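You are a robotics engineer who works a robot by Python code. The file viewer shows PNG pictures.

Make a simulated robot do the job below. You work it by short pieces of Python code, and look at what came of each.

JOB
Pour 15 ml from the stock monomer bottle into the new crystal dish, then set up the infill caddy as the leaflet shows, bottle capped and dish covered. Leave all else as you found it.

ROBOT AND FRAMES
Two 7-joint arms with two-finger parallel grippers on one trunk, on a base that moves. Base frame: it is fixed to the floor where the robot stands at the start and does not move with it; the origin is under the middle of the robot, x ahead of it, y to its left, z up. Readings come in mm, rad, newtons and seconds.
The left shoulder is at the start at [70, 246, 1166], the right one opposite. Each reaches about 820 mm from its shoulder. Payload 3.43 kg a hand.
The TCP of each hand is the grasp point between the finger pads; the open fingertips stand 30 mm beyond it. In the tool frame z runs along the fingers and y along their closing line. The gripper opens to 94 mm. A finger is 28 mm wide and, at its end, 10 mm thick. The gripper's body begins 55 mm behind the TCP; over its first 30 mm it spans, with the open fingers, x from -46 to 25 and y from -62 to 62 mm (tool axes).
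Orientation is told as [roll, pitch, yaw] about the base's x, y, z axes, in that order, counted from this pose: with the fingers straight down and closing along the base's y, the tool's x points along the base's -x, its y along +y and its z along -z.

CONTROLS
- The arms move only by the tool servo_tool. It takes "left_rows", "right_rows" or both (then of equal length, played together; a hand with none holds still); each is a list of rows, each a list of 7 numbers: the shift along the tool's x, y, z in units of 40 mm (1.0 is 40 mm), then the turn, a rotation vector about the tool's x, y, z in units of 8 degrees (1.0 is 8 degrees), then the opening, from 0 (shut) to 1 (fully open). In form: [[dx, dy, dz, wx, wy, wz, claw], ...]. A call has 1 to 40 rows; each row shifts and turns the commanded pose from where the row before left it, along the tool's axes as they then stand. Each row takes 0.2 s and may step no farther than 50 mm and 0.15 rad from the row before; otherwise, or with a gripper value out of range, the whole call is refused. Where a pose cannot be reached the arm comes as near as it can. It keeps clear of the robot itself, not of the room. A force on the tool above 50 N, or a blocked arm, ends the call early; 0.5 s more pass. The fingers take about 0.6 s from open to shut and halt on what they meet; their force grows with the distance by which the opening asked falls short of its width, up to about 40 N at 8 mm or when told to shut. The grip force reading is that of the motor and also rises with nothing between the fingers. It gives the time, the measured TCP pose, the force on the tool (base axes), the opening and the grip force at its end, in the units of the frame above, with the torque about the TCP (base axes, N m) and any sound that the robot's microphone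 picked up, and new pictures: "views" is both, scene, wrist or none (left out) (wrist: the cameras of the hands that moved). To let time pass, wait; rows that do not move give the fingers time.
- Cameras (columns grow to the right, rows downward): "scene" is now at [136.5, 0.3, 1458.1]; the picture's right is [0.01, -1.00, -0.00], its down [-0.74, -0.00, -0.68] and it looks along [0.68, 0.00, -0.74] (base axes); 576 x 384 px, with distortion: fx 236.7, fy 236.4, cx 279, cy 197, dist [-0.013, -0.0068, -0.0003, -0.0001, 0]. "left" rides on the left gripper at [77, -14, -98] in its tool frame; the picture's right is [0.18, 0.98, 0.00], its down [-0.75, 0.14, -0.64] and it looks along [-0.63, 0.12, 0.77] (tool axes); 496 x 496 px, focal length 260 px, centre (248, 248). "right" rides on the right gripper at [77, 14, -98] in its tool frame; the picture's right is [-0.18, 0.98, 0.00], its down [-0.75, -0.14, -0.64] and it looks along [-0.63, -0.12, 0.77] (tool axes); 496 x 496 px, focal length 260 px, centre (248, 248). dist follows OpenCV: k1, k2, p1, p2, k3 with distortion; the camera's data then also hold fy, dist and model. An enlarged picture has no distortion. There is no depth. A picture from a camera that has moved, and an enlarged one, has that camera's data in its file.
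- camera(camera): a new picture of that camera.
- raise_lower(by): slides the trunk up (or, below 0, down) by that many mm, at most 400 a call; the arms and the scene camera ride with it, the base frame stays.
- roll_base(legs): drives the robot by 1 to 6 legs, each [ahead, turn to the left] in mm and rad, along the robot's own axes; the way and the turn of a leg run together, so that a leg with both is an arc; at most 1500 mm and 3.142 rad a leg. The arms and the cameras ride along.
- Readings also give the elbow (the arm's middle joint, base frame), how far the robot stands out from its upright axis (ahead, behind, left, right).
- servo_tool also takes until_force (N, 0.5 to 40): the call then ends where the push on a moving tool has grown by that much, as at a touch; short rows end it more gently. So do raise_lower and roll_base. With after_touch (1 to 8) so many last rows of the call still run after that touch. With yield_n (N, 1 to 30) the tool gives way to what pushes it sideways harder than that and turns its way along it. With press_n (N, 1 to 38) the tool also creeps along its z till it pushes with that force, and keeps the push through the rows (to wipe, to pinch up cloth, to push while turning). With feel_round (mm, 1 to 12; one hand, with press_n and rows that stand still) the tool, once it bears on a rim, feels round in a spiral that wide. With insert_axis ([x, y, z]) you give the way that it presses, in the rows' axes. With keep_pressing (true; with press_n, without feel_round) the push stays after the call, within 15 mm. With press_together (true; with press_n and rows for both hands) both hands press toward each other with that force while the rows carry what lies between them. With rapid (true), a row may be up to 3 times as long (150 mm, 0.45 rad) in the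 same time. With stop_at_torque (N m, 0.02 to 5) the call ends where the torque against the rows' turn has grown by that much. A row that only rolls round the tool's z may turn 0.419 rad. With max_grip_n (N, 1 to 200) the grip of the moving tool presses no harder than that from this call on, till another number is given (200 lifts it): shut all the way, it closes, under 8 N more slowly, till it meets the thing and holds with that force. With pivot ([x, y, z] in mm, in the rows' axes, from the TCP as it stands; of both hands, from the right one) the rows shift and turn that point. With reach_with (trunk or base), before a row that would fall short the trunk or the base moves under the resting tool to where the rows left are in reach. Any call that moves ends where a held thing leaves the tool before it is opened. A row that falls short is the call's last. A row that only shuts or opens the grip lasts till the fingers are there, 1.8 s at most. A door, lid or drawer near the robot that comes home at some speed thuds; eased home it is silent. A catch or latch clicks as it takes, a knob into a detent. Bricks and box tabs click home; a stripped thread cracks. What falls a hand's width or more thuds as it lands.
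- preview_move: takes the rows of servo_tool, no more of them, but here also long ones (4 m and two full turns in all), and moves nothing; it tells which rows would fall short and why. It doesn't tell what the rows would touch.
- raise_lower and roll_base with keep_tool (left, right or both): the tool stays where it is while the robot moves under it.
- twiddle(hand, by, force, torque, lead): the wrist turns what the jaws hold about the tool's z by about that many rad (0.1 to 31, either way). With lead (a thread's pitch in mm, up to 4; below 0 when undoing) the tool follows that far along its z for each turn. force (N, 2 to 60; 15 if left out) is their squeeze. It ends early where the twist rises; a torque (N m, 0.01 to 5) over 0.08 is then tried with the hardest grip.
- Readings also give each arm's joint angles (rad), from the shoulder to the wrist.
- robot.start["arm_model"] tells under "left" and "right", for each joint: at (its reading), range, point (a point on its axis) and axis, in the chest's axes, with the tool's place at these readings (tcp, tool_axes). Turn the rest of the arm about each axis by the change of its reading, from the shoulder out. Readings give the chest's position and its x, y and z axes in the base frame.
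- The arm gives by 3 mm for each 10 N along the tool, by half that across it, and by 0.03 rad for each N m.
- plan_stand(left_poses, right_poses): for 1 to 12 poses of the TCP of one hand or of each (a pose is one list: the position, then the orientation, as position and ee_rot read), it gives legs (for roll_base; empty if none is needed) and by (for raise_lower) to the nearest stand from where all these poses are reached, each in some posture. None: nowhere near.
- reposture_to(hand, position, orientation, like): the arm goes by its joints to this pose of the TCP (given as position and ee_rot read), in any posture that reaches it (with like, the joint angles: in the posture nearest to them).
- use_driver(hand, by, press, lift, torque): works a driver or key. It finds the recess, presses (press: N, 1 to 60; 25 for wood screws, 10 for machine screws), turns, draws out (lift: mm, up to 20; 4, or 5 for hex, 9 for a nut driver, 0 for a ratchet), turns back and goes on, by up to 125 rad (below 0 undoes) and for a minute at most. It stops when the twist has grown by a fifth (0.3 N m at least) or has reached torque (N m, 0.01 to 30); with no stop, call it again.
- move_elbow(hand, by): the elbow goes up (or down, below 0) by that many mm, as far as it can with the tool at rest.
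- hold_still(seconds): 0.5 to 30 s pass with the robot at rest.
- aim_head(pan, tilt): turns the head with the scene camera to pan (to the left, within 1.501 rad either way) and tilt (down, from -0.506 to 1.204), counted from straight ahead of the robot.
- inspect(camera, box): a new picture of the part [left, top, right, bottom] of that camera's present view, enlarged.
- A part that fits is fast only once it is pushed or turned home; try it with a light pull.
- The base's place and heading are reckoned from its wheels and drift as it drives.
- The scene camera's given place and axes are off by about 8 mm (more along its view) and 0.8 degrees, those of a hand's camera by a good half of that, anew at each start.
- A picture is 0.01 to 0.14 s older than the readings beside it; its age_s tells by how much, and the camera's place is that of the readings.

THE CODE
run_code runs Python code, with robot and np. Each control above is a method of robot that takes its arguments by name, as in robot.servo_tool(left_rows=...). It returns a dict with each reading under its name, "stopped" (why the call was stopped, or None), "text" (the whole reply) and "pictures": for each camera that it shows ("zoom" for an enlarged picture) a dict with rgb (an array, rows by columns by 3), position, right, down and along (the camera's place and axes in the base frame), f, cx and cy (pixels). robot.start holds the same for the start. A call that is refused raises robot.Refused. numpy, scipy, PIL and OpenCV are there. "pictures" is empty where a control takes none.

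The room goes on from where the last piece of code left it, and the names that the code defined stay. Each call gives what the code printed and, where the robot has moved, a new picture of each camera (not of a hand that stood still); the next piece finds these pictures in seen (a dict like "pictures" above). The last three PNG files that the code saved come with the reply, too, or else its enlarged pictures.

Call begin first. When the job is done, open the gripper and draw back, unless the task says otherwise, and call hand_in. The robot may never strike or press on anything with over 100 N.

Request:
begin()

```text
The code runs in /workdir/runs/start0.
time: 0.0
left_position: [411.2, 303.0, 1082.5]
left_ee_rot: [0.001, 0.0, -0.001]
left_wrist_force: [-0.2, 0.9, -0.2]
left_moment: [-0.01, 0.04, 0.01]
left_grip_width: 93.9
left_gripper_force: 0.1
left_joint angles: [2.96, -0.283, -0.312, 2.108, 0.705, -1.145, -0.187]
left_elbow: [149.8, 177.3, 1438.5]
right_position: [482.9, -477.4, 1044.8]
right_ee_rot: [0.0, -0.001, 0.0]
right_wrist_force: [0.5, 0.8, -1.1]
right_moment: [-0.03, -0.01, 0.01]
right_grip_width: 94.1
right_gripper_force: 0.1
right_joint angles: [2.608, 0.19, -0.503, 1.602, 0.44, -1.159, -0.278]
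right_elbow: [238.5, -314.1, 1392.5]
trunk travel left (down, up): [-746.0, 94.0]
robot x, y, heading: [-1.1, -1.0, 0.005]
stands out: [534.0, 272.0, 366.0, 539.0]
chest position: [-0.1, 0.5, 1165.0]
chest axes: [[1.0, 0.0, -0.0001], [0.0, 1.0, 0.0001], [0.0001, -0.0001, 1.0]]
head pan, tilt: [0.005, 0.829]
at 0 s; pictures: scene, right, left
```

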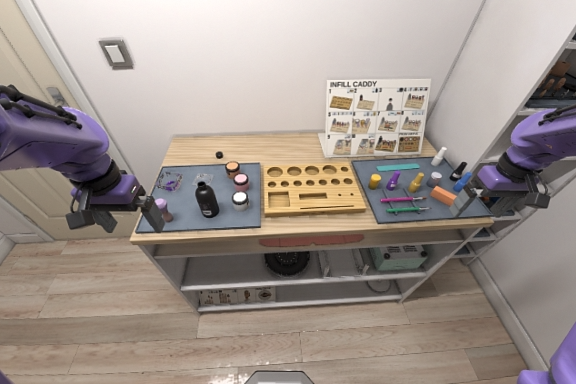

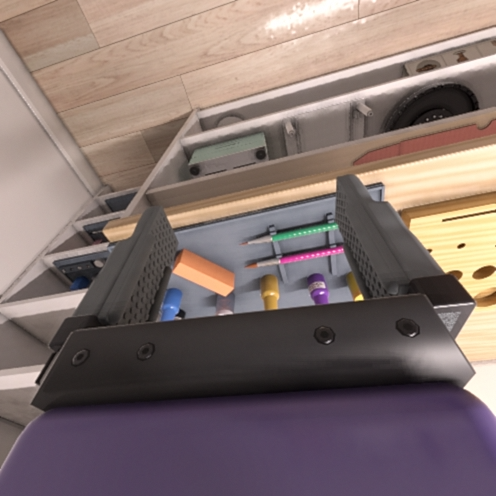

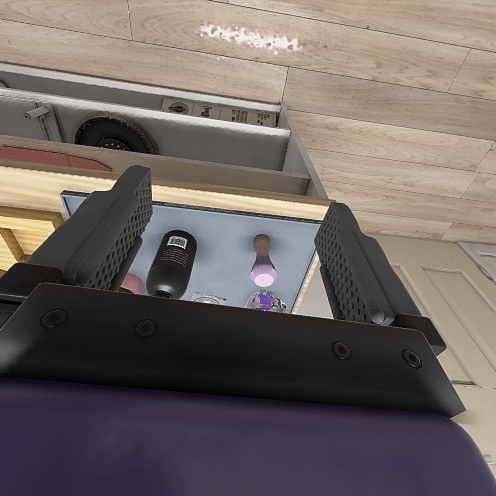

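```python
import time
print(robot.start.keys())
from PIL import Image
def save(p,name):
    Image.fromarray(p['rgb']).save(name)
r=robot.inspect(camera='scene',box=[315,70,440,165])
print(r['text'])
save(r['pictures']['zoom'],'a.png')
r=robot.inspect(camera='scene',box=[135,140,275,240])
save(r['pictures']['zoom'],'b.png')
r=robot.inspect(camera='scene',box=[345,135,495,235])
save(r['pictures']['zoom'],'c.png')
print({k:(v if k!='rgb' else v.shape) for k,v in r['pictures']['zoom'].items()})
print(robot.start['arm_model'])
```

```text
dict_keys(['stopped', 'text', 'time', 'left_position', 'left_ee_rot', 'left_wrist_force', 'left_moment', 'left_grip_width', 'left_gripper_force', 'left_joint angles', 'left_elbow', 'right_position', 'right_ee_rot', 'right_wrist_force', 'right_moment', 'right_grip_width', 'right_gripper_force', 'right_joint angles', 'right_elbow', 'trunk travel left (down, up)', 'robot x, y, heading', 'stands out', 'chest position', 'chest axes', 'head pan, tilt', 'pictures', 'arm_model'])
3.97 times; it has an f, cx and cy of its own
{'position': array([1.3650e+02, 3.0000e-01, 1.4581e+03]), 'right': array([ 5.3e-03, -1.0e+00, -1.0e-04]), 'down': array([-0.7375, -0.0038, -0.6753]), 'along': array([ 0.6753,  0.0036, -0.7375]), 'f': 885.8, 'cx': -247.5, 'cy': 237.7, 'age_s': 0.127, 'rgb': (384, 576, 3)}
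{'left': {'at': [2.95955, -0.28309, -0.31189, 2.10888, 0.70476, -1.14546, -0.18675], 'range': [[-1.15192, 2.96706], [-0.40143, 2.56563], [-2.56563, 2.56563], [0.03491, 2.51327], [-2.86234, 2.86234], [-2.86234, 2.86234], [-3.00197, 3.00197]], 'point': [[69.9, 177.2, 0.1], [69.9, 246.4, 0.1], [84.9, 222.1, 82.1], [148.4, 174.3, 270.9], [245.2, 214.0, 233.7], [410.8, 304.1, 106.5], [410.8, 304.1, 51.5]], 'axis': [[0.0, -1.0, 0.0001], [-0.9835, 0.0, 0.1809], [-0.1737, 0.2793, -0.9444], [-0.2538, 0.9139, 0.3169], [-0.7281, -0.3962, 0.5594], [0.1604, -0.8508, 0.5004], [-0.0005, 0.0002, 1.0]], 'slides': [False, False, False, False, False, False, False], 'tcp': [410.9, 304.1, -83.5], 'tool_axes': [[-1.0, 0.0001, -0.0005], [0.0001, 1.0, -0.0002], [0.0005, -0.0002, -1.0]]}, 'right': {'at': [2.60787, 0.18937, -0.503, 1.60291, 0.44017, -1.15803, -0.27803], 'range': [[-1.15192, 2.96706], [-0.40143, 2.56563], [-2.56563, 2.56563], [0.03491, 2.51327], [-2.86234, 2.86234], [-2.86234, 2.86234], [-3.00197, 3.00197]], 'point': [[69.9, -177.0, 0.1], [69.9, -246.2, 0.1], [113.2, -262.5, 73.5], [235.5, -314.7, 229.4], [325.0, -370.8, 195.0], [482.3, -477.0, 69.8], [482.4, -477.0, 14.8]], 'axis': [[0.0, -1.0, 0.0001], [0.861, 0.0, -0.5086], [0.4995, -0.1883, 0.8456], [0.4989, 0.8605, -0.1032], [0.6917, -0.4671, -0.5507], [-0.2375, -0.8327, -0.5002], [0.0003, -0.0001, -1.0]], 'slides': [False, False, False, False, False, False, False], 'tcp': [482.4, -477.0, -120.2], 'tool_axes': [[-1.0, 0.0, -0.0003], [0.0, 1.0, -0.0001], [0.0003, -0.0001, -1.0]]}}
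at 0 s; pictures: a.png, b.png, c.png
```

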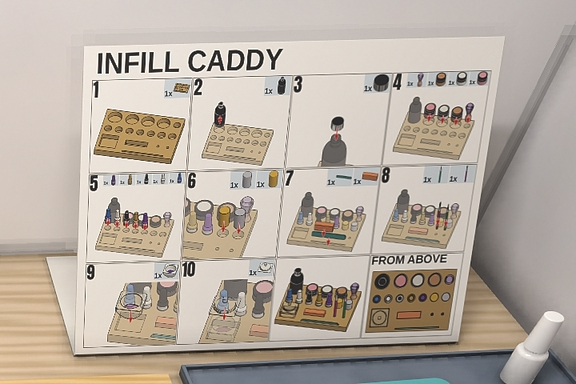

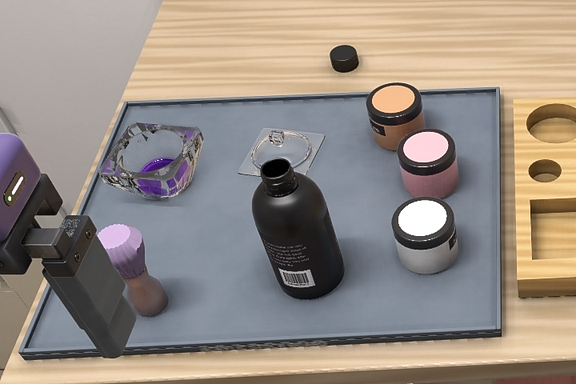

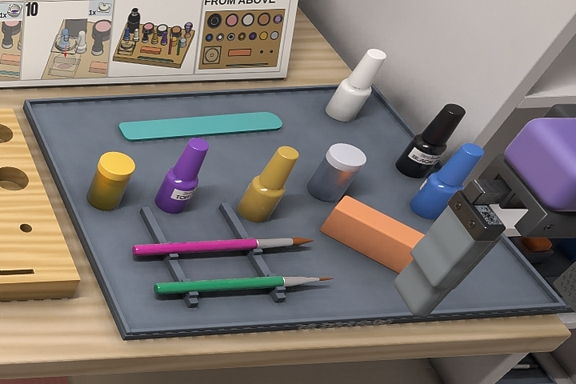

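```python
def zoom(cam,box,name,scale=1):
    r=robot.inspect(camera=cam,box=box)
    p=r['pictures']['zoom']
    im=Image.fromarray(p['rgb'])
    if scale!=1: im=im.resize((int(im.width*scale),int(im.height*scale)),Image.LANCZOS)
    im.save(name)
    return p
zoom('scene',[322,82,385,124],'a.png',2)
zoom('scene',[372,82,435,124],'b.png',2)
zoom('scene',[365,122,428,164],'c.png',2)
```

```text
at 0 s; pictures: a.png, b.png, c.png
```

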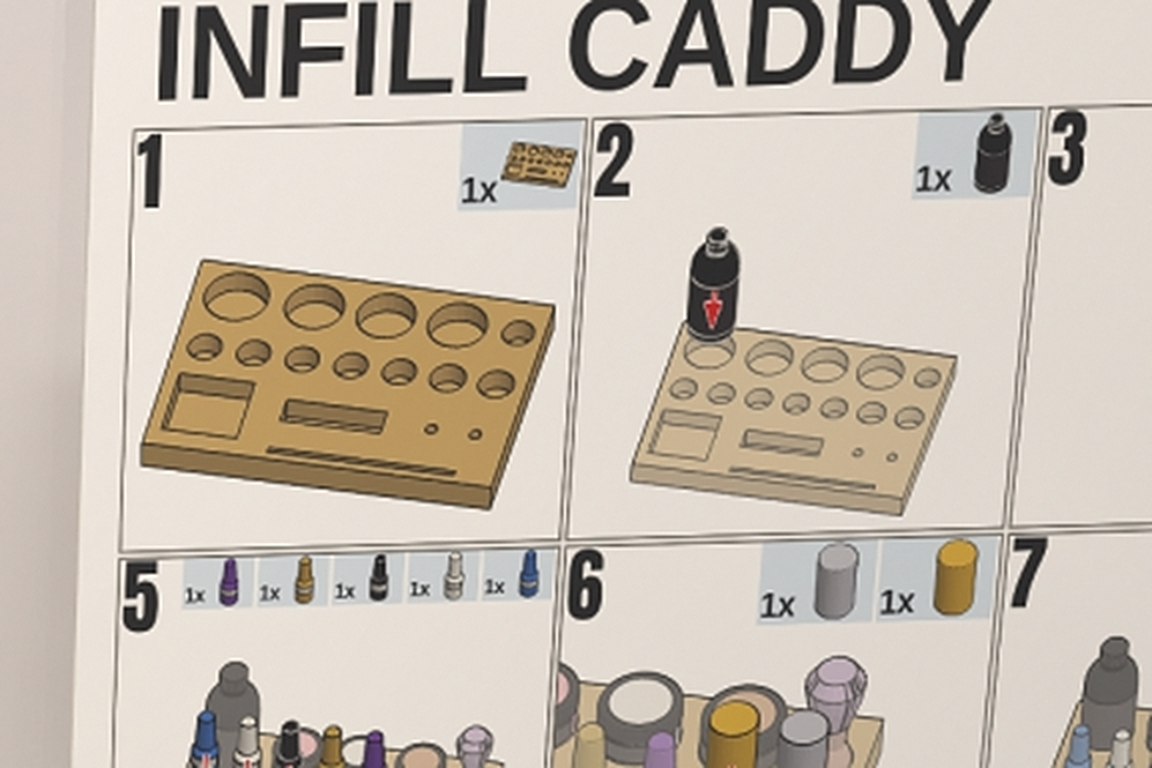

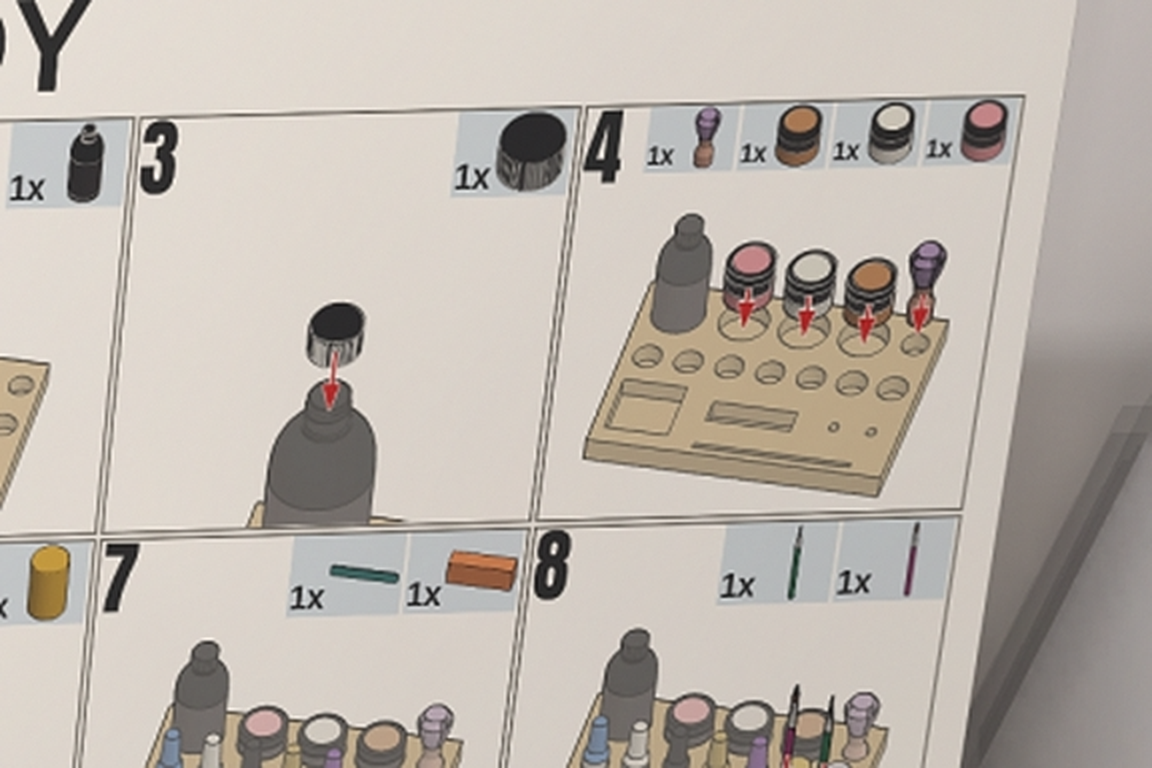

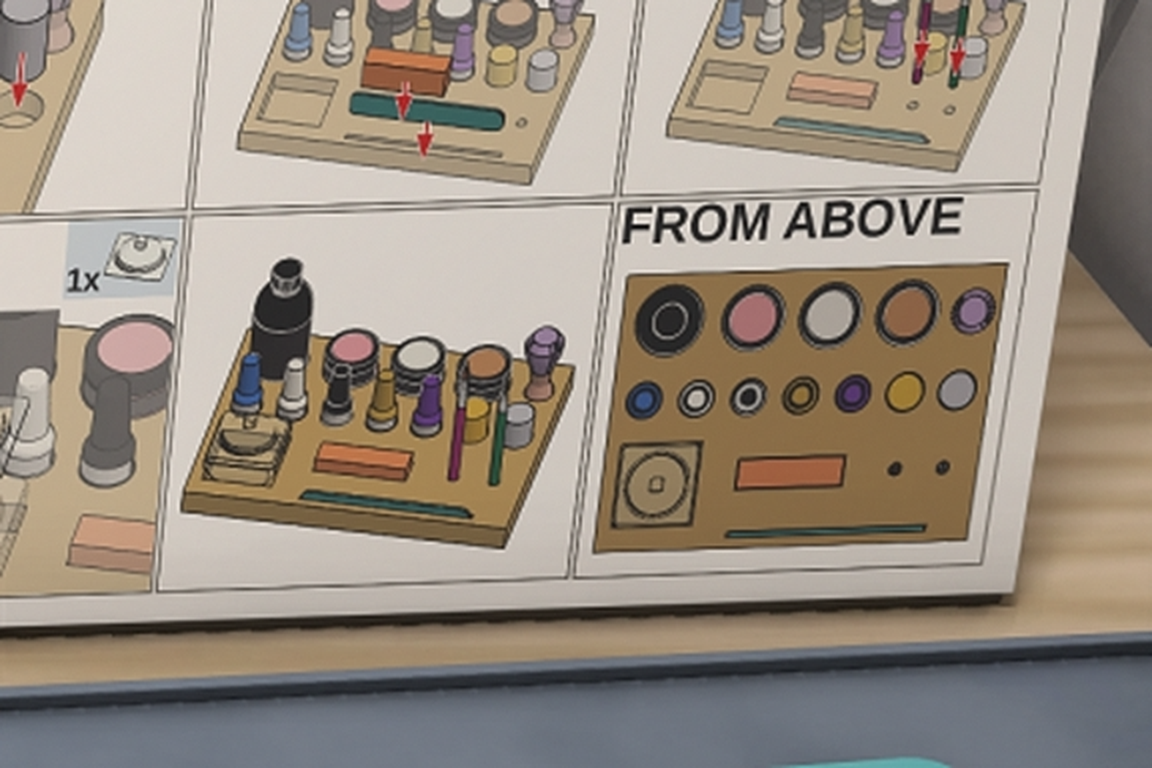

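```python
zoom('scene',[322,107,385,149],'a.png',2)
zoom('scene',[322,122,385,164],'b.png',2)
zoom('scene',[150,160,213,202],'c.png',2)
```

```text
at 0 s; pictures: a.png, b.png, c.png
```

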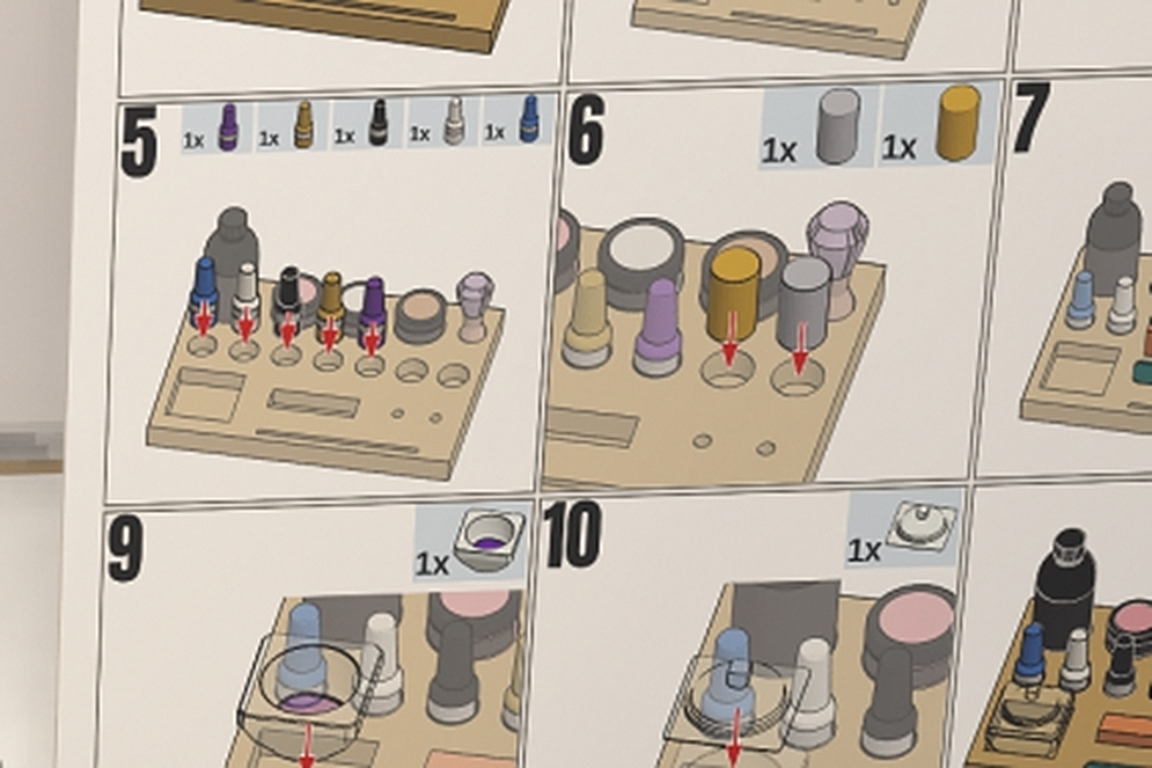

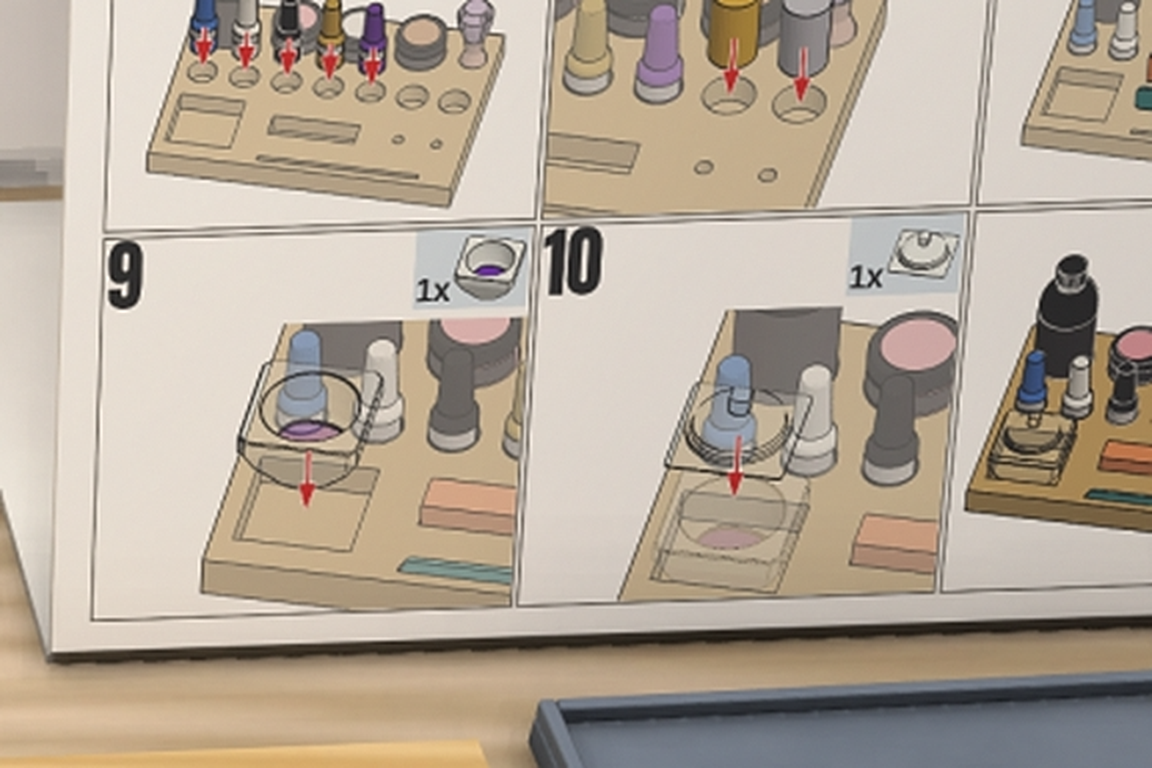

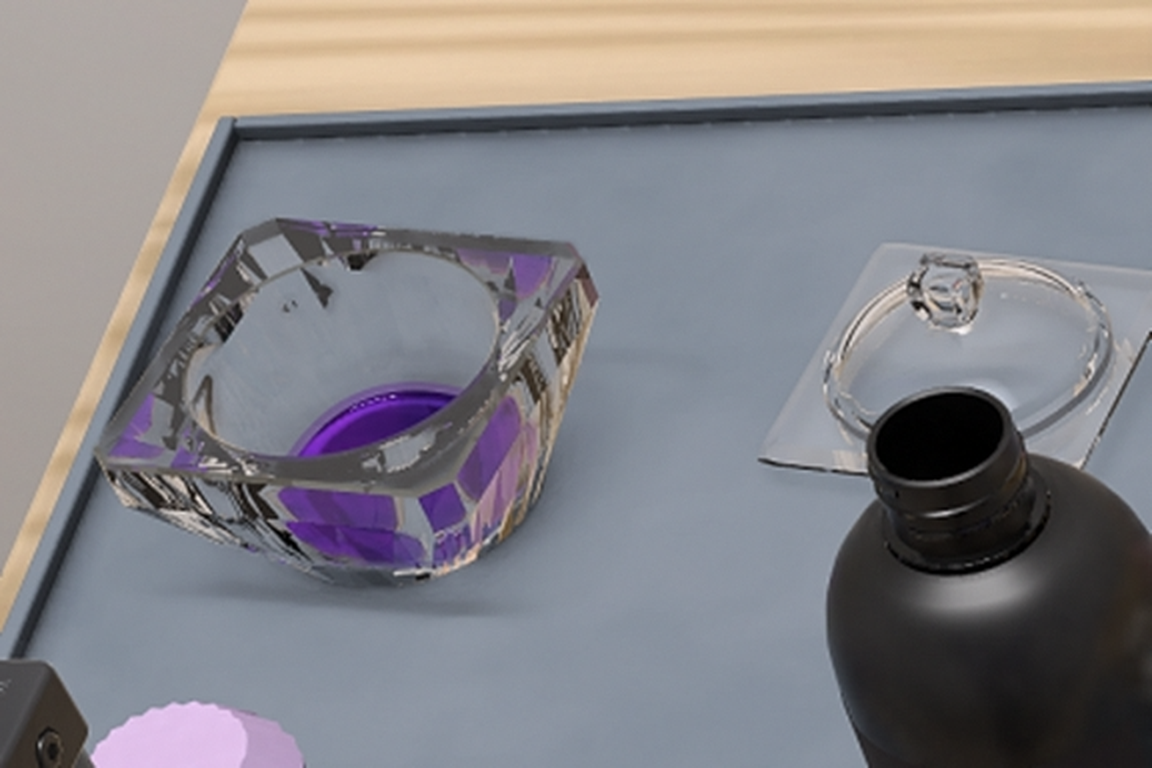

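```python
import cv2, json, pickle
from scipy.spatial.transform import Rotation as Rot
from scipy.optimize import least_squares
np.set_printoptions(precision=2,suppress=True,linewidth=160)
R0=np.array([[-1,0,0],[0,1,0],[0,0,-1.]])
def rpy2R(rpy): return Rot.from_euler('xyz',rpy).as_matrix()@R0
def R2rpy(R): return Rot.from_matrix(R@R0.T).as_euler('xyz')
def ray(p,u,v):
    if 'dist' in p and p.get('dist') is not None:
        K=np.array([[p.get('fx',p['f']),0,p['cx']],[0,p.get('fy',p['f']),p['cy']],[0,0,1.]])
        x,y=cv2.undistortPoints(np.array([[[u,v]]],float),K,np.array(p['dist'],float))[0,0]
    else:
        x=(u-p['cx'])/p['f'];y=(v-p['cy'])/p['f']
    d=np.array(p['along'])+x*np.array(p['right'])+y*np.array(p['down'])
    return np.array(p['position'],float),d/np.linalg.norm(d)
def onz(p,u,v,z):
    o,d=ray(p,u,v);return o+d*(z-o[2])/d[2]
def proj(p,X):
    X=np.atleast_2d(X)-np.array(p['position'])
    a=X@np.array(p['along']);x=X@np.array(p['right'])/a;y=X@np.array(p['down'])/a
    if p.get('dist') is not None:
        k1,k2,p1,p2,k3=p['dist'];r2=x*x+y*y;s=1+k1*r2+k2*r2*r2+k3*r2**3
        x,y=x*s+2*p1*x*y+p2*(r2+2*x*x),y*s+p1*(r2+2*y*y)+2*p2*x*y
    return np.stack([x*p['f']+p['cx'],y*p.get('fy',p['f'])+p['cy']],1)
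def tri(obs):
    A=np.zeros((3,3));b=np.zeros(3);rs=[]
    for p,u,v in obs:
        o,d=ray(p,u,v);M=np.eye(3)-np.outer(d,d);A+=M;b+=M@o;rs.append((o,M))
    X=np.linalg.solve(A,b)
    return X,np.array([np.linalg.norm(M@(X-o)) for o,M in rs])
for k,p in robot.start['pictures'].items(): print(k,{a:b for a,b in p.items() if a!='rgb'})
Z1=zoom('scene',[255,152,375,222],'a.png',2)
Z2=zoom('left',[130,190,310,320],'b.png',2)
Z3=zoom('right',[150,190,380,330],'c.png',2)
print(Z1['rgb'].shape,Z2['rgb'].shape)
```

```text
scene {'position': array([ 136.5,    0.3, 1458.1]), 'right': array([ 0.01, -1.  , -0.  ]), 'down': array([-0.74, -0.  , -0.68]), 'along': array([ 0.68,  0.  , -0.74]), 'f': 236.7, 'cx': 279.0, 'cy': 197.0, 'fy': 236.4, 'dist': array([-0.01, -0.01, -0.  , -0.  ,  0.  ]), 'model': 'radial', 'age_s': 0.127}
right {'position': array([ 404.3, -463.3, 1143.1]), 'right': array([ 0.18,  0.98, -0.  ]), 'down': array([ 0.75, -0.14,  0.64]), 'along': array([ 0.63, -0.12, -0.77]), 'f': 260.2, 'cx': 248.0, 'cy': 248.0, 'age_s': 0.124}
left {'position': array([ 335.5,  290.5, 1181.1]), 'right': array([-0.18,  0.98, -0.  ]), 'down': array([0.75, 0.14, 0.64]), 'along': array([ 0.63,  0.12, -0.77]), 'f': 260.2, 'cx': 248.0, 'cy': 248.0, 'age_s': 0.111}
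(384, 576, 3) (496, 496, 3)
at 0 s; pictures: a.png, b.png, c.png
```

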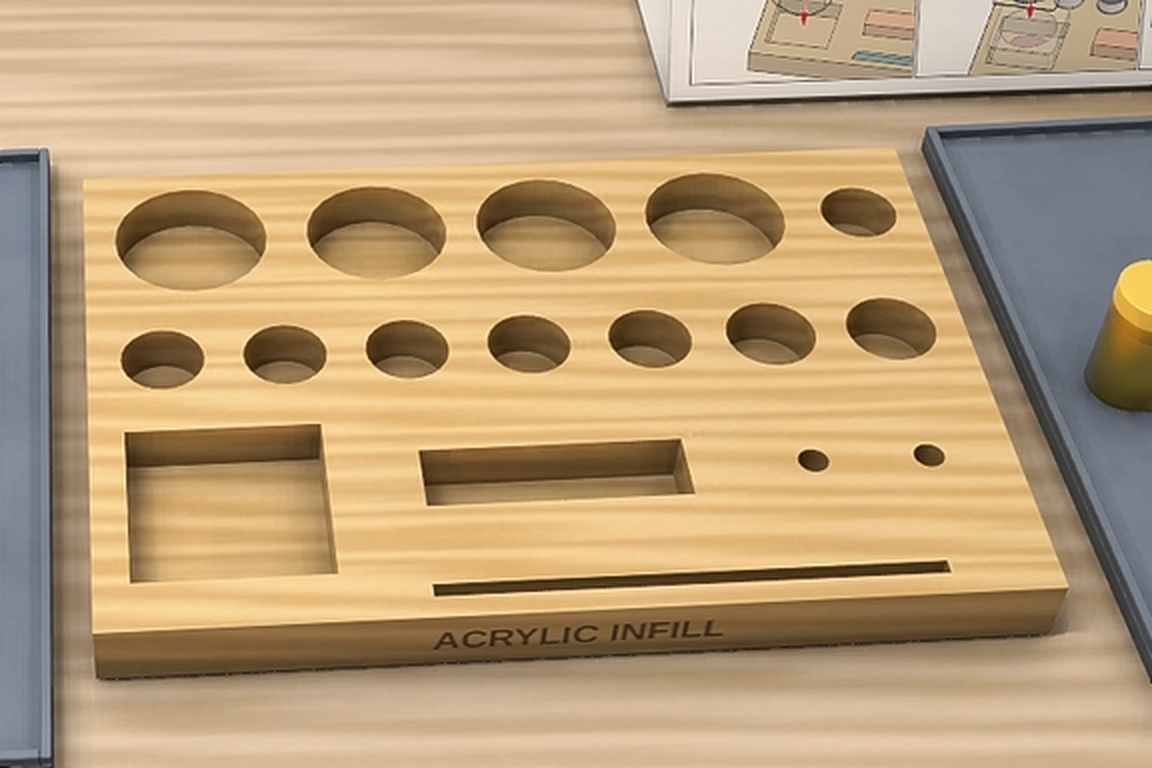

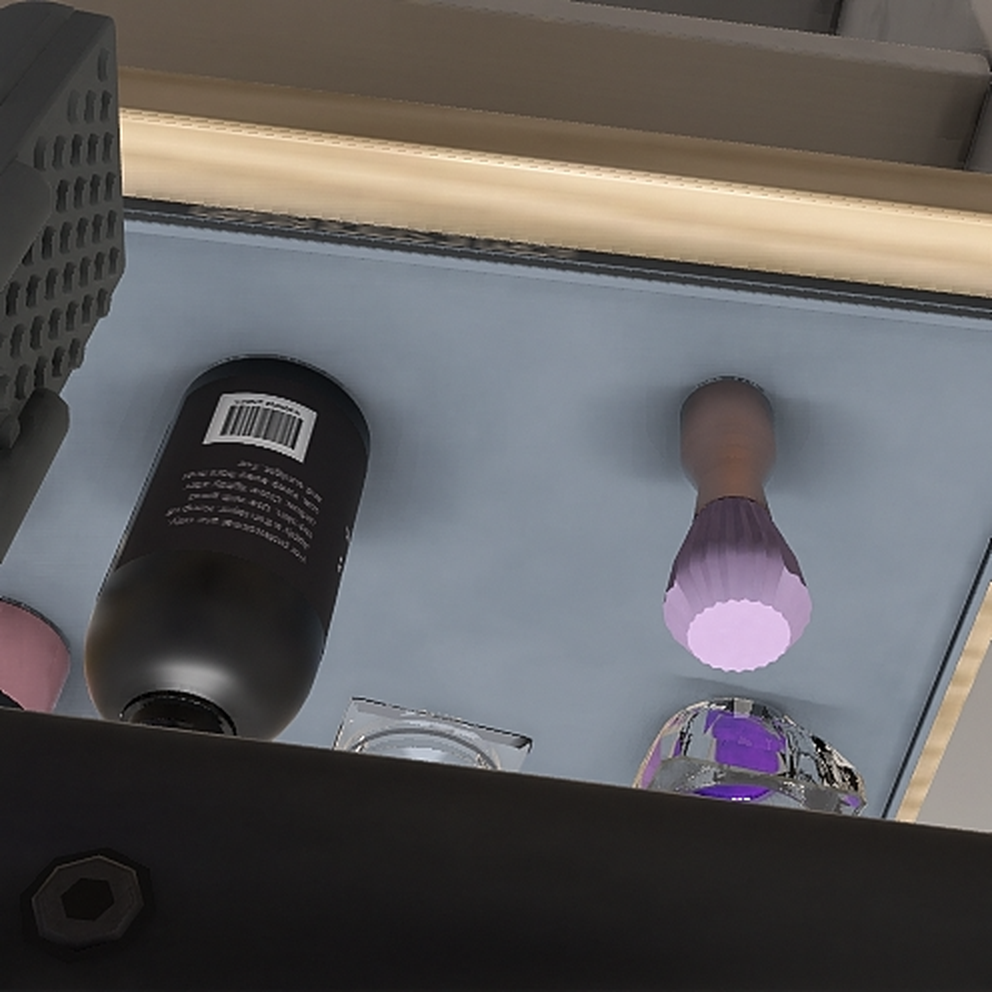

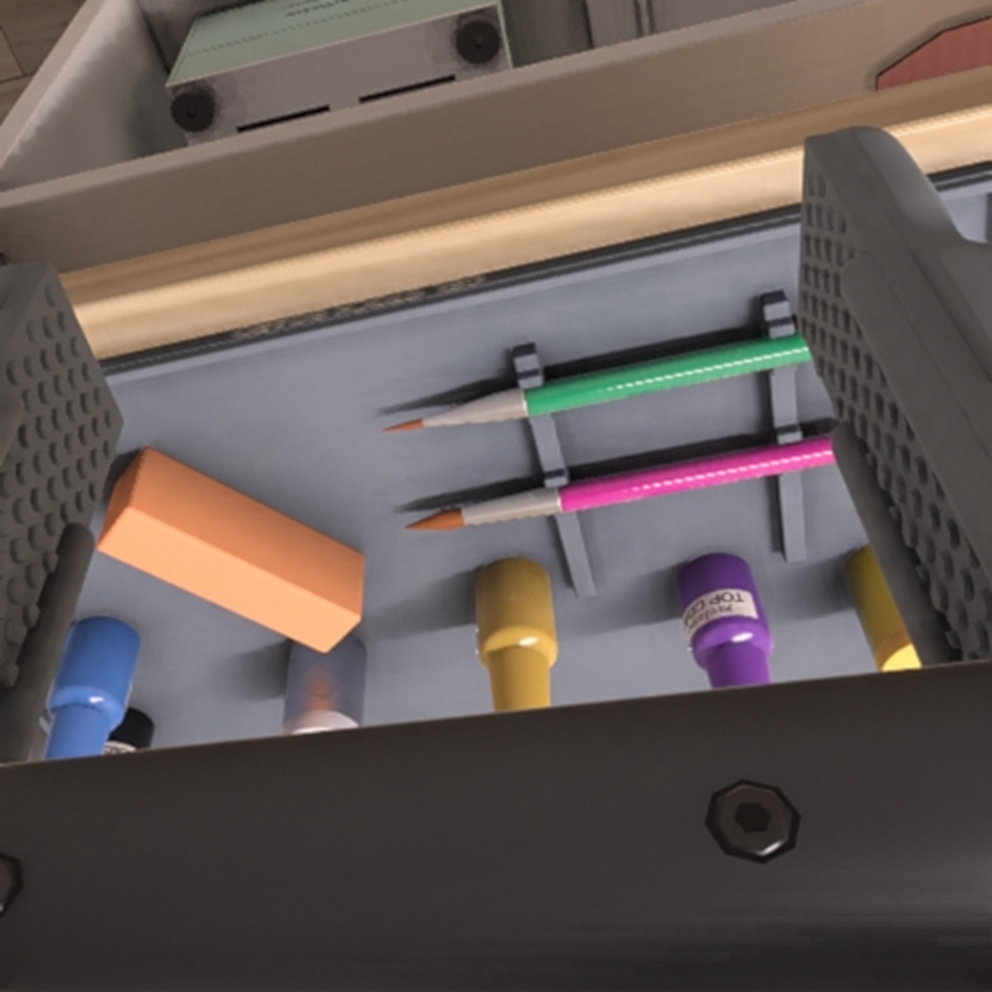

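```python
ZL=zoom('scene',[135,140,275,240],'a.png',2)
ZR=zoom('scene',[345,135,495,235],'b.png',2)
print('duster top',tri([(ZL,118,238),(Z2,738/2,636/2)]))
print('barcode',tri([(ZL,296,278),(Z2,260/2,428/2)]))
print('pink tip',tri([(ZR,313,241),(Z3,405/2,528/2)]))
print('green tip',tri([(ZR,334,279),(Z3,383/2,431/2)]))
print('rest end',tri([(ZR,223,206),(Z3,586/2,596/2)]))
S0=robot.start['pictures']['scene']
for z in (850,880):
    print(z,[onz(S0,*uv,z) for uv in [(131,236),(493,217),(173,135),(263,217),(365,211)]])
```

```text
duster top (array([609.92, 365.52, 916.42]), array([0.26, 0.26]))
barcode (array([599.99, 230.22, 874.51]), array([2.36, 2.36]))
pink tip (array([ 698.95, -525.14,  837.82]), array([2.99, 2.99]))
green tip (array([ 649.65, -522.79,  840.11]), array([3.58, 3.58]))
rest end (array([ 751.92, -460.86,  833.34]), array([1.12, 1.12]))
850 [array([529.68, 452.9 , 850.  ]), array([ 607.61, -699.5 ,  850.  ]), array([1078.44,  493.64,  850.  ]), array([605.24,  54.55, 850.  ]), array([ 631.84, -281.76,  850.  ])]
880 [array([510.28, 430.57, 880.  ]), array([ 584.36, -664.97,  880.  ]), array([1031.97,  469.3 ,  880.  ]), array([582.12,  51.87, 880.  ]), array([ 607.4 , -267.84,  880.  ])]
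at 0 s; pictures: a.png, b.png
```

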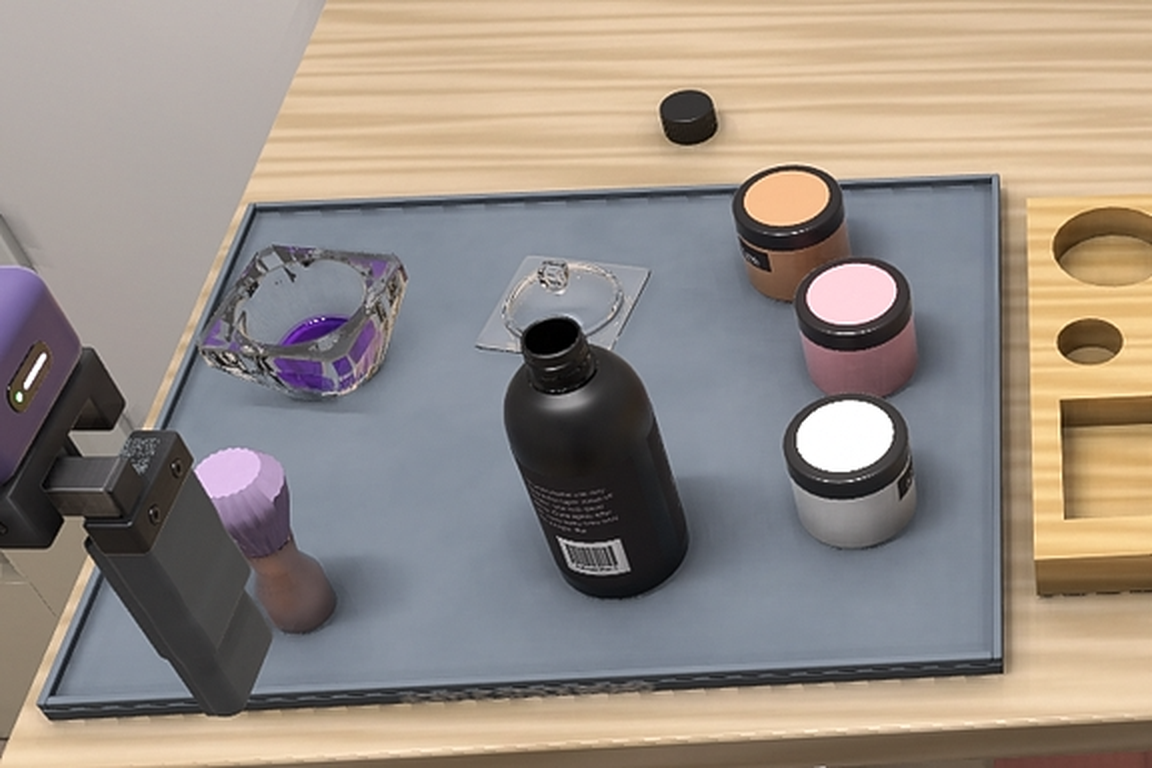

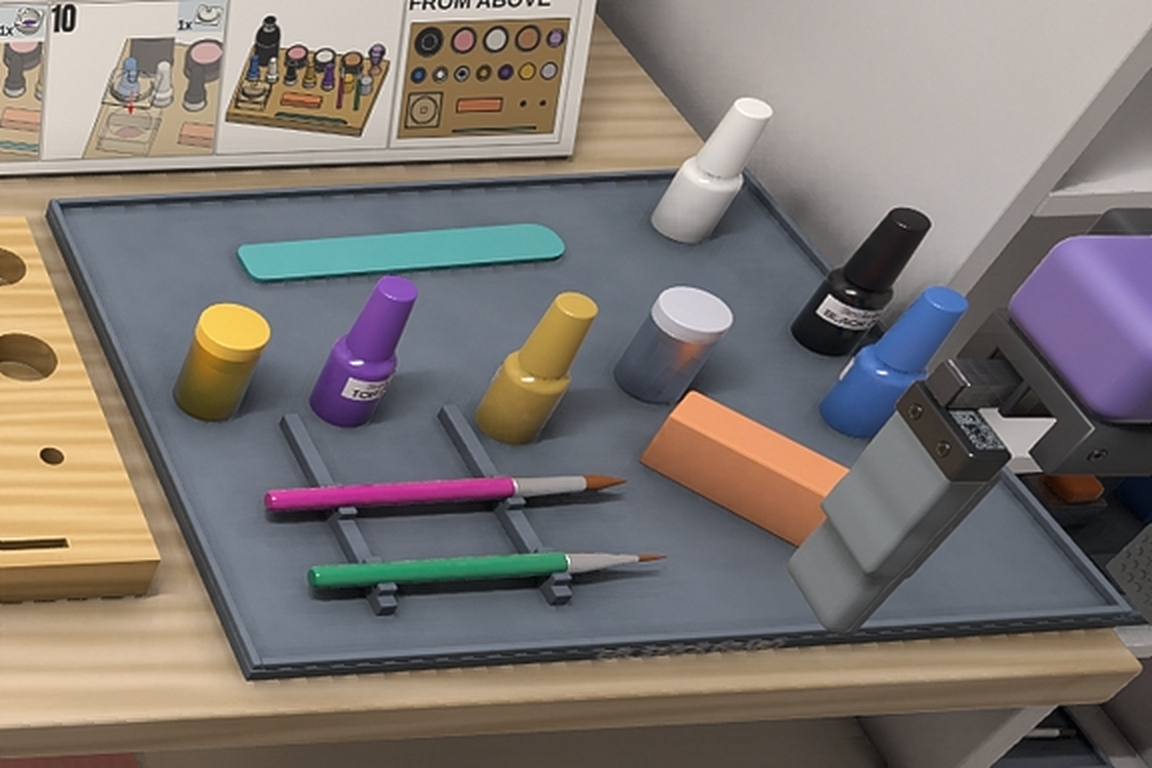

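```python
for s in (2,10,10,30,30):
    r=robot.hold_still(seconds=s)
    print(s,r['left_wrist_force'],r['left_moment'],r['right_wrist_force'],r['right_moment'])
print(r['text'])
r=robot.aim_head(pan=0,tilt=1.2); save(r['pictures']['scene'],'a.png'); Sd=r['pictures']['scene']
r=robot.aim_head(pan=-1.1,tilt=0.6); save(r['pictures']['scene'],'b.png'); Sr=r['pictures']['scene']
r=robot.aim_head(pan=1.1,tilt=0.6); save(r['pictures']['scene'],'c.png'); Sl=r['pictures']['scene']
r=robot.aim_head(pan=0,tilt=0.83)
```

```text
2 [0.4, -0.1, 0.8] [0.03, 0.0, 0.02] [-0.1, 0.7, -0.3] [0.01, 0.01, 0.01]
10 [-0.3, -0.5, -0.2] [-0.01, 0.03, -0.01] [0.4, 0.2, 0.8] [-0.02, 0.01, 0.01]
10 [0.2, -0.2, 0.2] [0.01, -0.02, 0.01] [0.0, -0.1, 0.1] [0.01, -0.01, 0.02]
30 [0.0, 0.3, -0.5] [-0.01, 0.0, -0.02] [0.5, 0.7, 0.3] [-0.01, 0.01, 0.03]
30 [0.2, 0.6, -0.4] [0.0, -0.03, 0.02] [-0.1, -0.3, 0.1] [0.0, 0.0, 0.03]
time: 82.0
left_position: [411.3, 303.0, 1082.5]
left_ee_rot: [0.001, 0.0, -0.001]
left_wrist_force: [0.2, 0.6, -0.4]
left_mean force: [-0.03, -0.01, -0.03]
left_moment: [0.0, -0.03, 0.02]
left_grip_width: 93.9
left_gripper_force: 0.1
left_joint angles: [2.96, -0.283, -0.312, 2.108, 0.705, -1.145, -0.187]
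left_elbow: [149.8, 177.3, 1438.5]
right_position: [482.9, -477.4, 1044.8]
right_ee_rot: [0.0, -0.001, 0.0]
right_wrist_force: [-0.1, -0.3, 0.1]
right_mean force: [0.05, 0.04, -0.02]
right_moment: [0.0, 0.0, 0.03]
right_grip_width: 94.1
right_gripper_force: 0.1
right_joint angles: [2.608, 0.19, -0.503, 1.602, 0.44, -1.159, -0.278]
right_elbow: [238.5, -314.1, 1392.5]
trunk travel left (down, up): [-746.0, 94.0]
robot x, y, heading: [-1.1, -1.0, 0.005]
stands out: [534.0, 272.0, 366.0, 539.0]
chest position: [-0.1, 0.5, 1165.0]
chest axes: [[1.0, 0.0, -0.0001], [0.0, 1.0, 0.0001], [0.0001, -0.0001, 1.0]]
head pan, tilt: [0.005, 0.829]
at 89 s; pictures: scene, a.png, b.png, c.png
```

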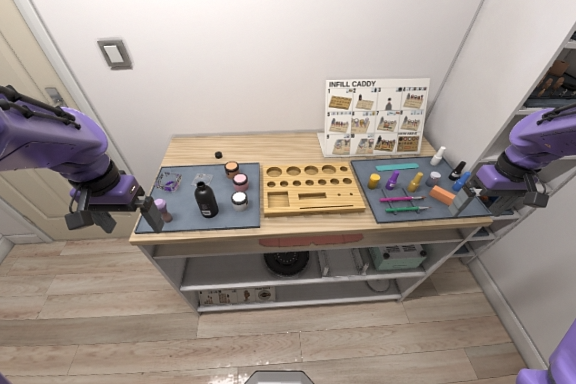

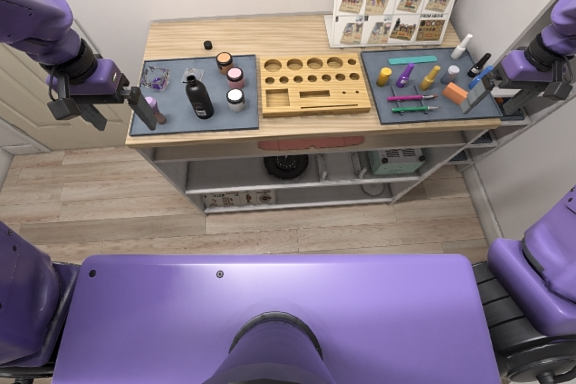

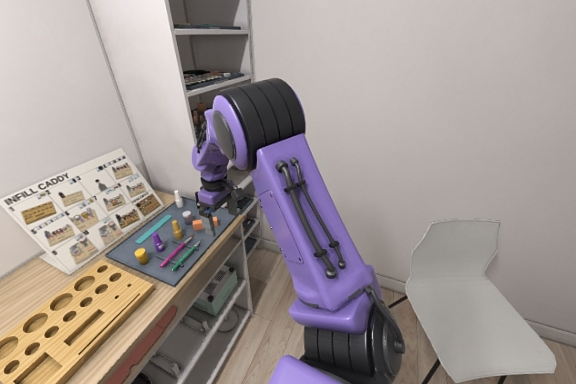

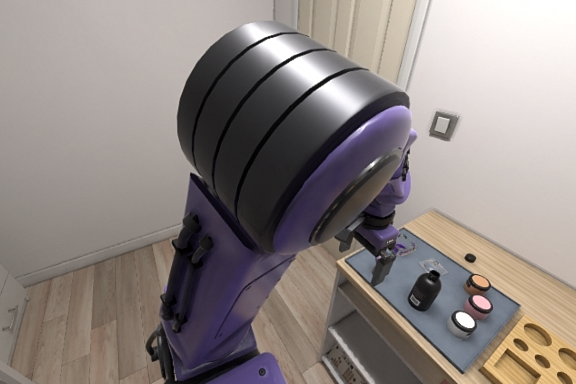

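```python
AM=robot.start['arm_model']
def fk(hand,q,full=False):
    m=AM[hand];R=np.eye(3);t=np.zeros(3);pts=[];axs=[]
    for i in range(7):
        a=np.array(m['axis'][i]);a=a/np.linalg.norm(a);p=np.array(m['point'][i])
        pts.append(R@p+t);axs.append(R@a)
        Ri=Rot.from_rotvec(a*(q[i]-m['at'][i])).as_matrix()
        t=R@(p-Ri@p)+t;R=R@Ri
    P=R@np.array(m['tcp'])+t;Rt=R@np.array(m['tool_axes']).T
    return (P,Rt,np.array(pts),np.array(axs)) if full else (P,Rt)
ST=dict(robot.start)
def upd(r):
    for k,v in r.items():
        if k not in('pictures',): ST[k]=v
    return r
upd(r)
def pose(h): return np.array(ST[h+'_position'],float),rpy2R(ST[h+'_ee_rot'])
def chest(): return np.array(ST['chest position'],float),np.array(ST['chest axes'],float).T
def ik(hand,P,R,q0=None,ch=None,margin=0.03,it=80):
    cp,cR=ch if ch is not None else chest()
    Pc=cR.T@(np.array(P)-cp);Rc=cR.T@R
    rg=np.array(AM[hand]['range']);lo=rg[:,0]+margin;hi=rg[:,1]-margin
    q=np.clip(np.array(q0 if q0 is not None else ST[hand+'_joint angles'],float),lo,hi)
    for k in range(it):
        p,Rt,pts,axs=fk(hand,q,True)
        e=np.r_[(Pc-p)/300,Rot.from_matrix(Rc@Rt.T).as_rotvec()]
        if np.linalg.norm(e)<5e-4:break
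        J=np.vstack([np.cross(axs,p-pts).T/300,axs.T])
        act=np.ones(7,bool)
        for _ in range(3):
            Ja=J*act;dq=Ja.T@np.linalg.solve(Ja@Ja.T+2e-3*np.eye(6),e)
            bad=((q<=lo+1e-9)&(dq<0))|((q>=hi-1e-9)&(dq>0))
            if not (bad&act).any():break
            act&=~bad
        n=np.abs(dq).max()
        if n>0.3:dq*=0.3/n
        q=np.clip(q+dq,lo,hi)
    return q,np.linalg.norm(e[:3])*300,np.linalg.norm(e[3:]),cR@pts[3]+cp
def Rd(yaw=0,pitch=0,roll=0):
    "deg. pitch>0: fingers point forward/down; yaw about base z"
    return Rot.from_euler('xyz',[roll,-pitch,yaw],degrees=True).as_matrix()@R0
for h in('left','right'):
    P,Rt,pts,axs=fk(h,ST[h+'_joint angles'],True);print(P+chest()[0],pose(h)[0],np.linalg.norm(pts[3]-pts[1]),np.linalg.norm(pts[5]-pts[3]))
print(Rd(0,30))
for bx in(180,230):
  for cz in (1165,1080,1000):
    ch=(np.array([bx,0,cz]),np.eye(3))
    print(bx,cz,[round(ik(h,P,Rd(*a),ch=ch)[1]) for h,P,a in [('left',[920,215,860],(0,0)),('left',[820,10,1000],(0,0)),('left',[830,-150,890],(0,0)),('left',[830,-150,890],(-35,25)),('left',[835,-250,900],(-40,45)),('right',[870,-650,900],(0,0)),('right',[870,-650,900],(-20,25)),('right',[760,30,910],(0,0)),('right',[760,30,910],(20,25)),('left',[610,365,880],(0,0))]])
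print(Sd['position'],Sr['position'],Sl['position'])
print(robot.plan_stand(left_poses=[[920,215,860,0,0,0],[820,10,1000,0,0,0],[610,365,880,0,0,0]],right_poses=[[760,30,910,0,0,0],[800,-600,910,0,0,0]])['text'])
```

```text
[ 411.25  304.62 1081.9 ] [ 411.3  303.  1082.5] 291.02113298462683 335.75163442629963
[ 482.36 -476.68 1045.  ] [ 482.9 -477.4 1044.8] 291.0225077206229 335.743488144809
[[-0.87  0.    0.5 ]
 [ 0.    1.    0.  ]
 [-0.5   0.   -0.87]]
180 1165 [49, 0, 62, 6, 34, 102, 38, 0, 0, 0]
180 1080 [42, 0, 58, 0, 20, 99, 32, 0, 0, 0]
180 1000 [43, 20, 60, 2, 17, 105, 35, 0, 0, 0]
230 1165 [3, 0, 35, 0, 2, 66, 1, 0, 0, 0]
230 1080 [0, 0, 30, 0, 0, 63, 0, 0, 0, 0]
230 1000 [0, 0, 33, 0, 0, 69, 0, 0, 0, 0]
[ 110.    -0.2 1430.8] [  94.2  -86.6 1479. ] [  94.3   86.2 1479. ]
legs: None
by: None
at 89 s; pictures: scene
```

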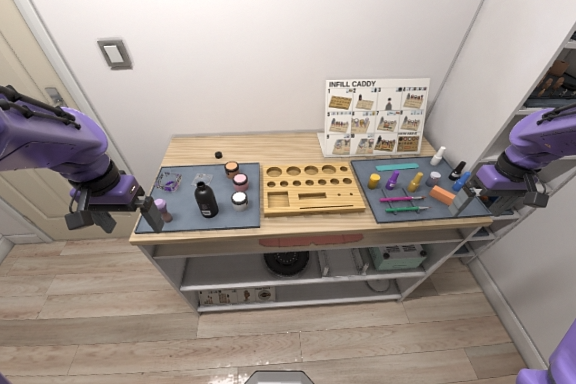

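```python
GR={'left':1.0,'right':1.0}
def interp(P0,R0_,P1,R1,v=25,w=0.09,n=None,smooth=True,piv=None):
    rv=Rot.from_matrix(R1@R0_.T).as_rotvec();d=np.linalg.norm(P1-P0);a=np.linalg.norm(rv)
    if n is None:
        n=max(1,int(np.ceil(max(d/v,a/w))))
        if smooth and n>=2:n=int(np.ceil(n*1.25))+1
    t=np.arange(1,n+1)/n
    if smooth and n>=4:
        wts=np.minimum(np.minimum(np.arange(n)+0.6,n-np.arange(n)-0.4)/2.0,1);t=np.cumsum(wts)/wts.sum()
    out=[]
    for s in t:
        R=Rot.from_rotvec(rv*s).as_matrix()@R0_
        if piv is None:P=P0+(P1-P0)*s
        else:
            a0=P0+R0_@piv;a1=P1+R1@piv;P=a0+(a1-a0)*s-R@piv
        out.append((P,R))
    return out
def torows(P,R,path,g):
    rows=[]
    for i,(P1,R1) in enumerate(path):
        rows.append([float(x) for x in np.r_[R.T@(P1-P)/40,Rot.from_matrix(R.T@R1).as_rotvec()/np.radians(8),g]])
        P,R=P1,R1
    return rows
def brief(h,r):
    return f"{h} P={np.array(r[h+'_position'])} rpy={np.degrees(r[h+'_ee_rot'])} F={np.array(r.get(h+'_mean force',r[h+'_wrist_force']))} M={np.array(r[h+'_moment'])} w={r[h+'_grip_width']} gf={r[h+'_gripper_force']}"+(f" STOP {r['stopped']}" if r['stopped'] else '')+extra(r)
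KNOWN=('time','left_','right_','trunk travel','robot x','stands out','chest ','head pan')
def extra(r):
    L=[l for l in r['text'].split('\n') if l and not l.startswith(KNOWN)]
    return (' | '+' | '.join(L)) if L else ''
class Halt(Exception):pass
def mkpath(h,wps,v=25,w=0.09,smooth=True,piv=None):
    P,R=pose(h);path=[];p,r_=P,R
    for P1,R1 in wps:
        P1=np.array(P1,float) if P1 is not None else p;R1=r_ if R1 is None else R1
        path+=interp(p,r_,P1,R1,v,w,smooth=smooth,piv=piv);p,r_=P1,R1
    return P,R,path
def go(h,wps,v=25,w=0.09,g=None,fix=1,quiet=False,smooth=True,piv=None,check=True,allow_stop=False,**kw):
    if g is not None:GR[h]=g
    P,R,path=mkpath(h,wps,v,w,smooth,piv);rows=torows(P,R,path,GR[h]);Pt,Rt=path[-1]
    for i in range(0,len(rows),40):
        r=upd(robot.servo_tool(**{h+'_rows':rows[i:i+40]},**kw))
        if r['stopped']:break
    p,rr=pose(h);e=Pt-p;ea=Rot.from_matrix(Rt@rr.T).as_rotvec()
    if not r['stopped'] and 'until_force' not in kw:
        for k in range(fix):
            if 0.5<np.linalg.norm(e)<8 or (0.005<np.linalg.norm(ea)<0.06 and np.linalg.norm(e)<8):
                r=upd(robot.servo_tool(**{h+'_rows':torows(p,rr,[(Pt,Rt),(Pt,Rt)],GR[h])}))
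                p,rr=pose(h);e=Pt-p;ea=Rot.from_matrix(Rt@rr.T).as_rotvec()
    if not quiet or r['stopped']:print(brief(h,r),'err',e,round(np.degrees(np.linalg.norm(ea)),2))
    if check and not allow_stop and 'until_force' not in kw and (r['stopped'] or np.linalg.norm(e)>5 or np.linalg.norm(ea)>0.06): raise Halt('move fell short')
    return r
def mv(h,P=None,R=None,**kw): return go(h,[(P,R)],**kw)
def rel(h,d,**kw): return go(h,[(pose(h)[0]+np.array(d,float),None)],**kw)
def prev(h,wps):
    P,R,path=mkpath(h,wps,v=48,w=0.145,smooth=False)
    r=robot.preview_move(**{h+'_rows':torows(P,R,path,GR[h])[:40]});print(r['text']);return r
def cam(c,name=None,scale=1):
    p=robot.camera(camera=c)['pictures'][c]
    if c!='scene':p['tcp']=pose(c)
    if name:
        im=Image.fromarray(p['rgb'])
        if scale!=1: im=im.resize((int(im.width*scale),int(im.height*scale)),Image.LANCZOS)
        im.save(name)
    return p
prev('left',[([400,250,1100],Rd(0,-25))])
mv('left',[400,250,1100],Rd(0,-25),fix=0)
print(ST['text'])
Lb=cam('left')
```

```text
every row is in reach
left P=[ 400.1  252.  1099.6] rpy=[ 0.   24.81 -0.06] F=[0.3 0.5 0.1] M=[-0.03  0.    0.02] w=93.9 gf=0.1 | left joints allow a turn about the tool's z of: [5.236, -0.524] err [-0.1 -2.   0.4] 0.2
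time: 91.1
left_position: [400.1, 252.0, 1099.6]
left_ee_rot: [0.0, 0.433, -0.001]
left_wrist_force: [0.3, 0.5, 0.1]
left_moment: [-0.03, 0.0, 0.02]
left_grip_width: 93.9
left_gripper_force: 0.1
left_joint angles: [2.826, -0.168, -0.12, 1.855, 0.675, -1.712, 0.361]
left_elbow: [187.5, 202.2, 1430.4]
right_position: [483.1, -477.4, 1044.7]
right_ee_rot: [0.0, -0.001, 0.0]
right_wrist_force: [-0.3, -0.4, -0.9]
right_moment: [-0.03, 0.01, -0.02]
right_grip_width: 94.1
right_gripper_force: 0.0
right_joint angles: [2.608, 0.19, -0.503, 1.602, 0.44, -1.157, -0.278]
right_elbow: [238.5, -314.1, 1392.5]
left joints allow a turn about the tool's z of: [5.236, -0.524]
trunk travel left (down, up): [-746.0, 94.0]
robot x, y, heading: [-1.1, -1.0, 0.005]
stands out: [536.0, 272.0, 313.0, 539.0]
chest position: [-0.0, 0.6, 1165.1]
chest axes: [[1.0, 0.0, -0.0002], [0.0, 1.0, 0.0], [0.0002, 0.0, 1.0]]
head pan, tilt: [0.002, 0.829]
at 91 s; pictures: scene, left
```

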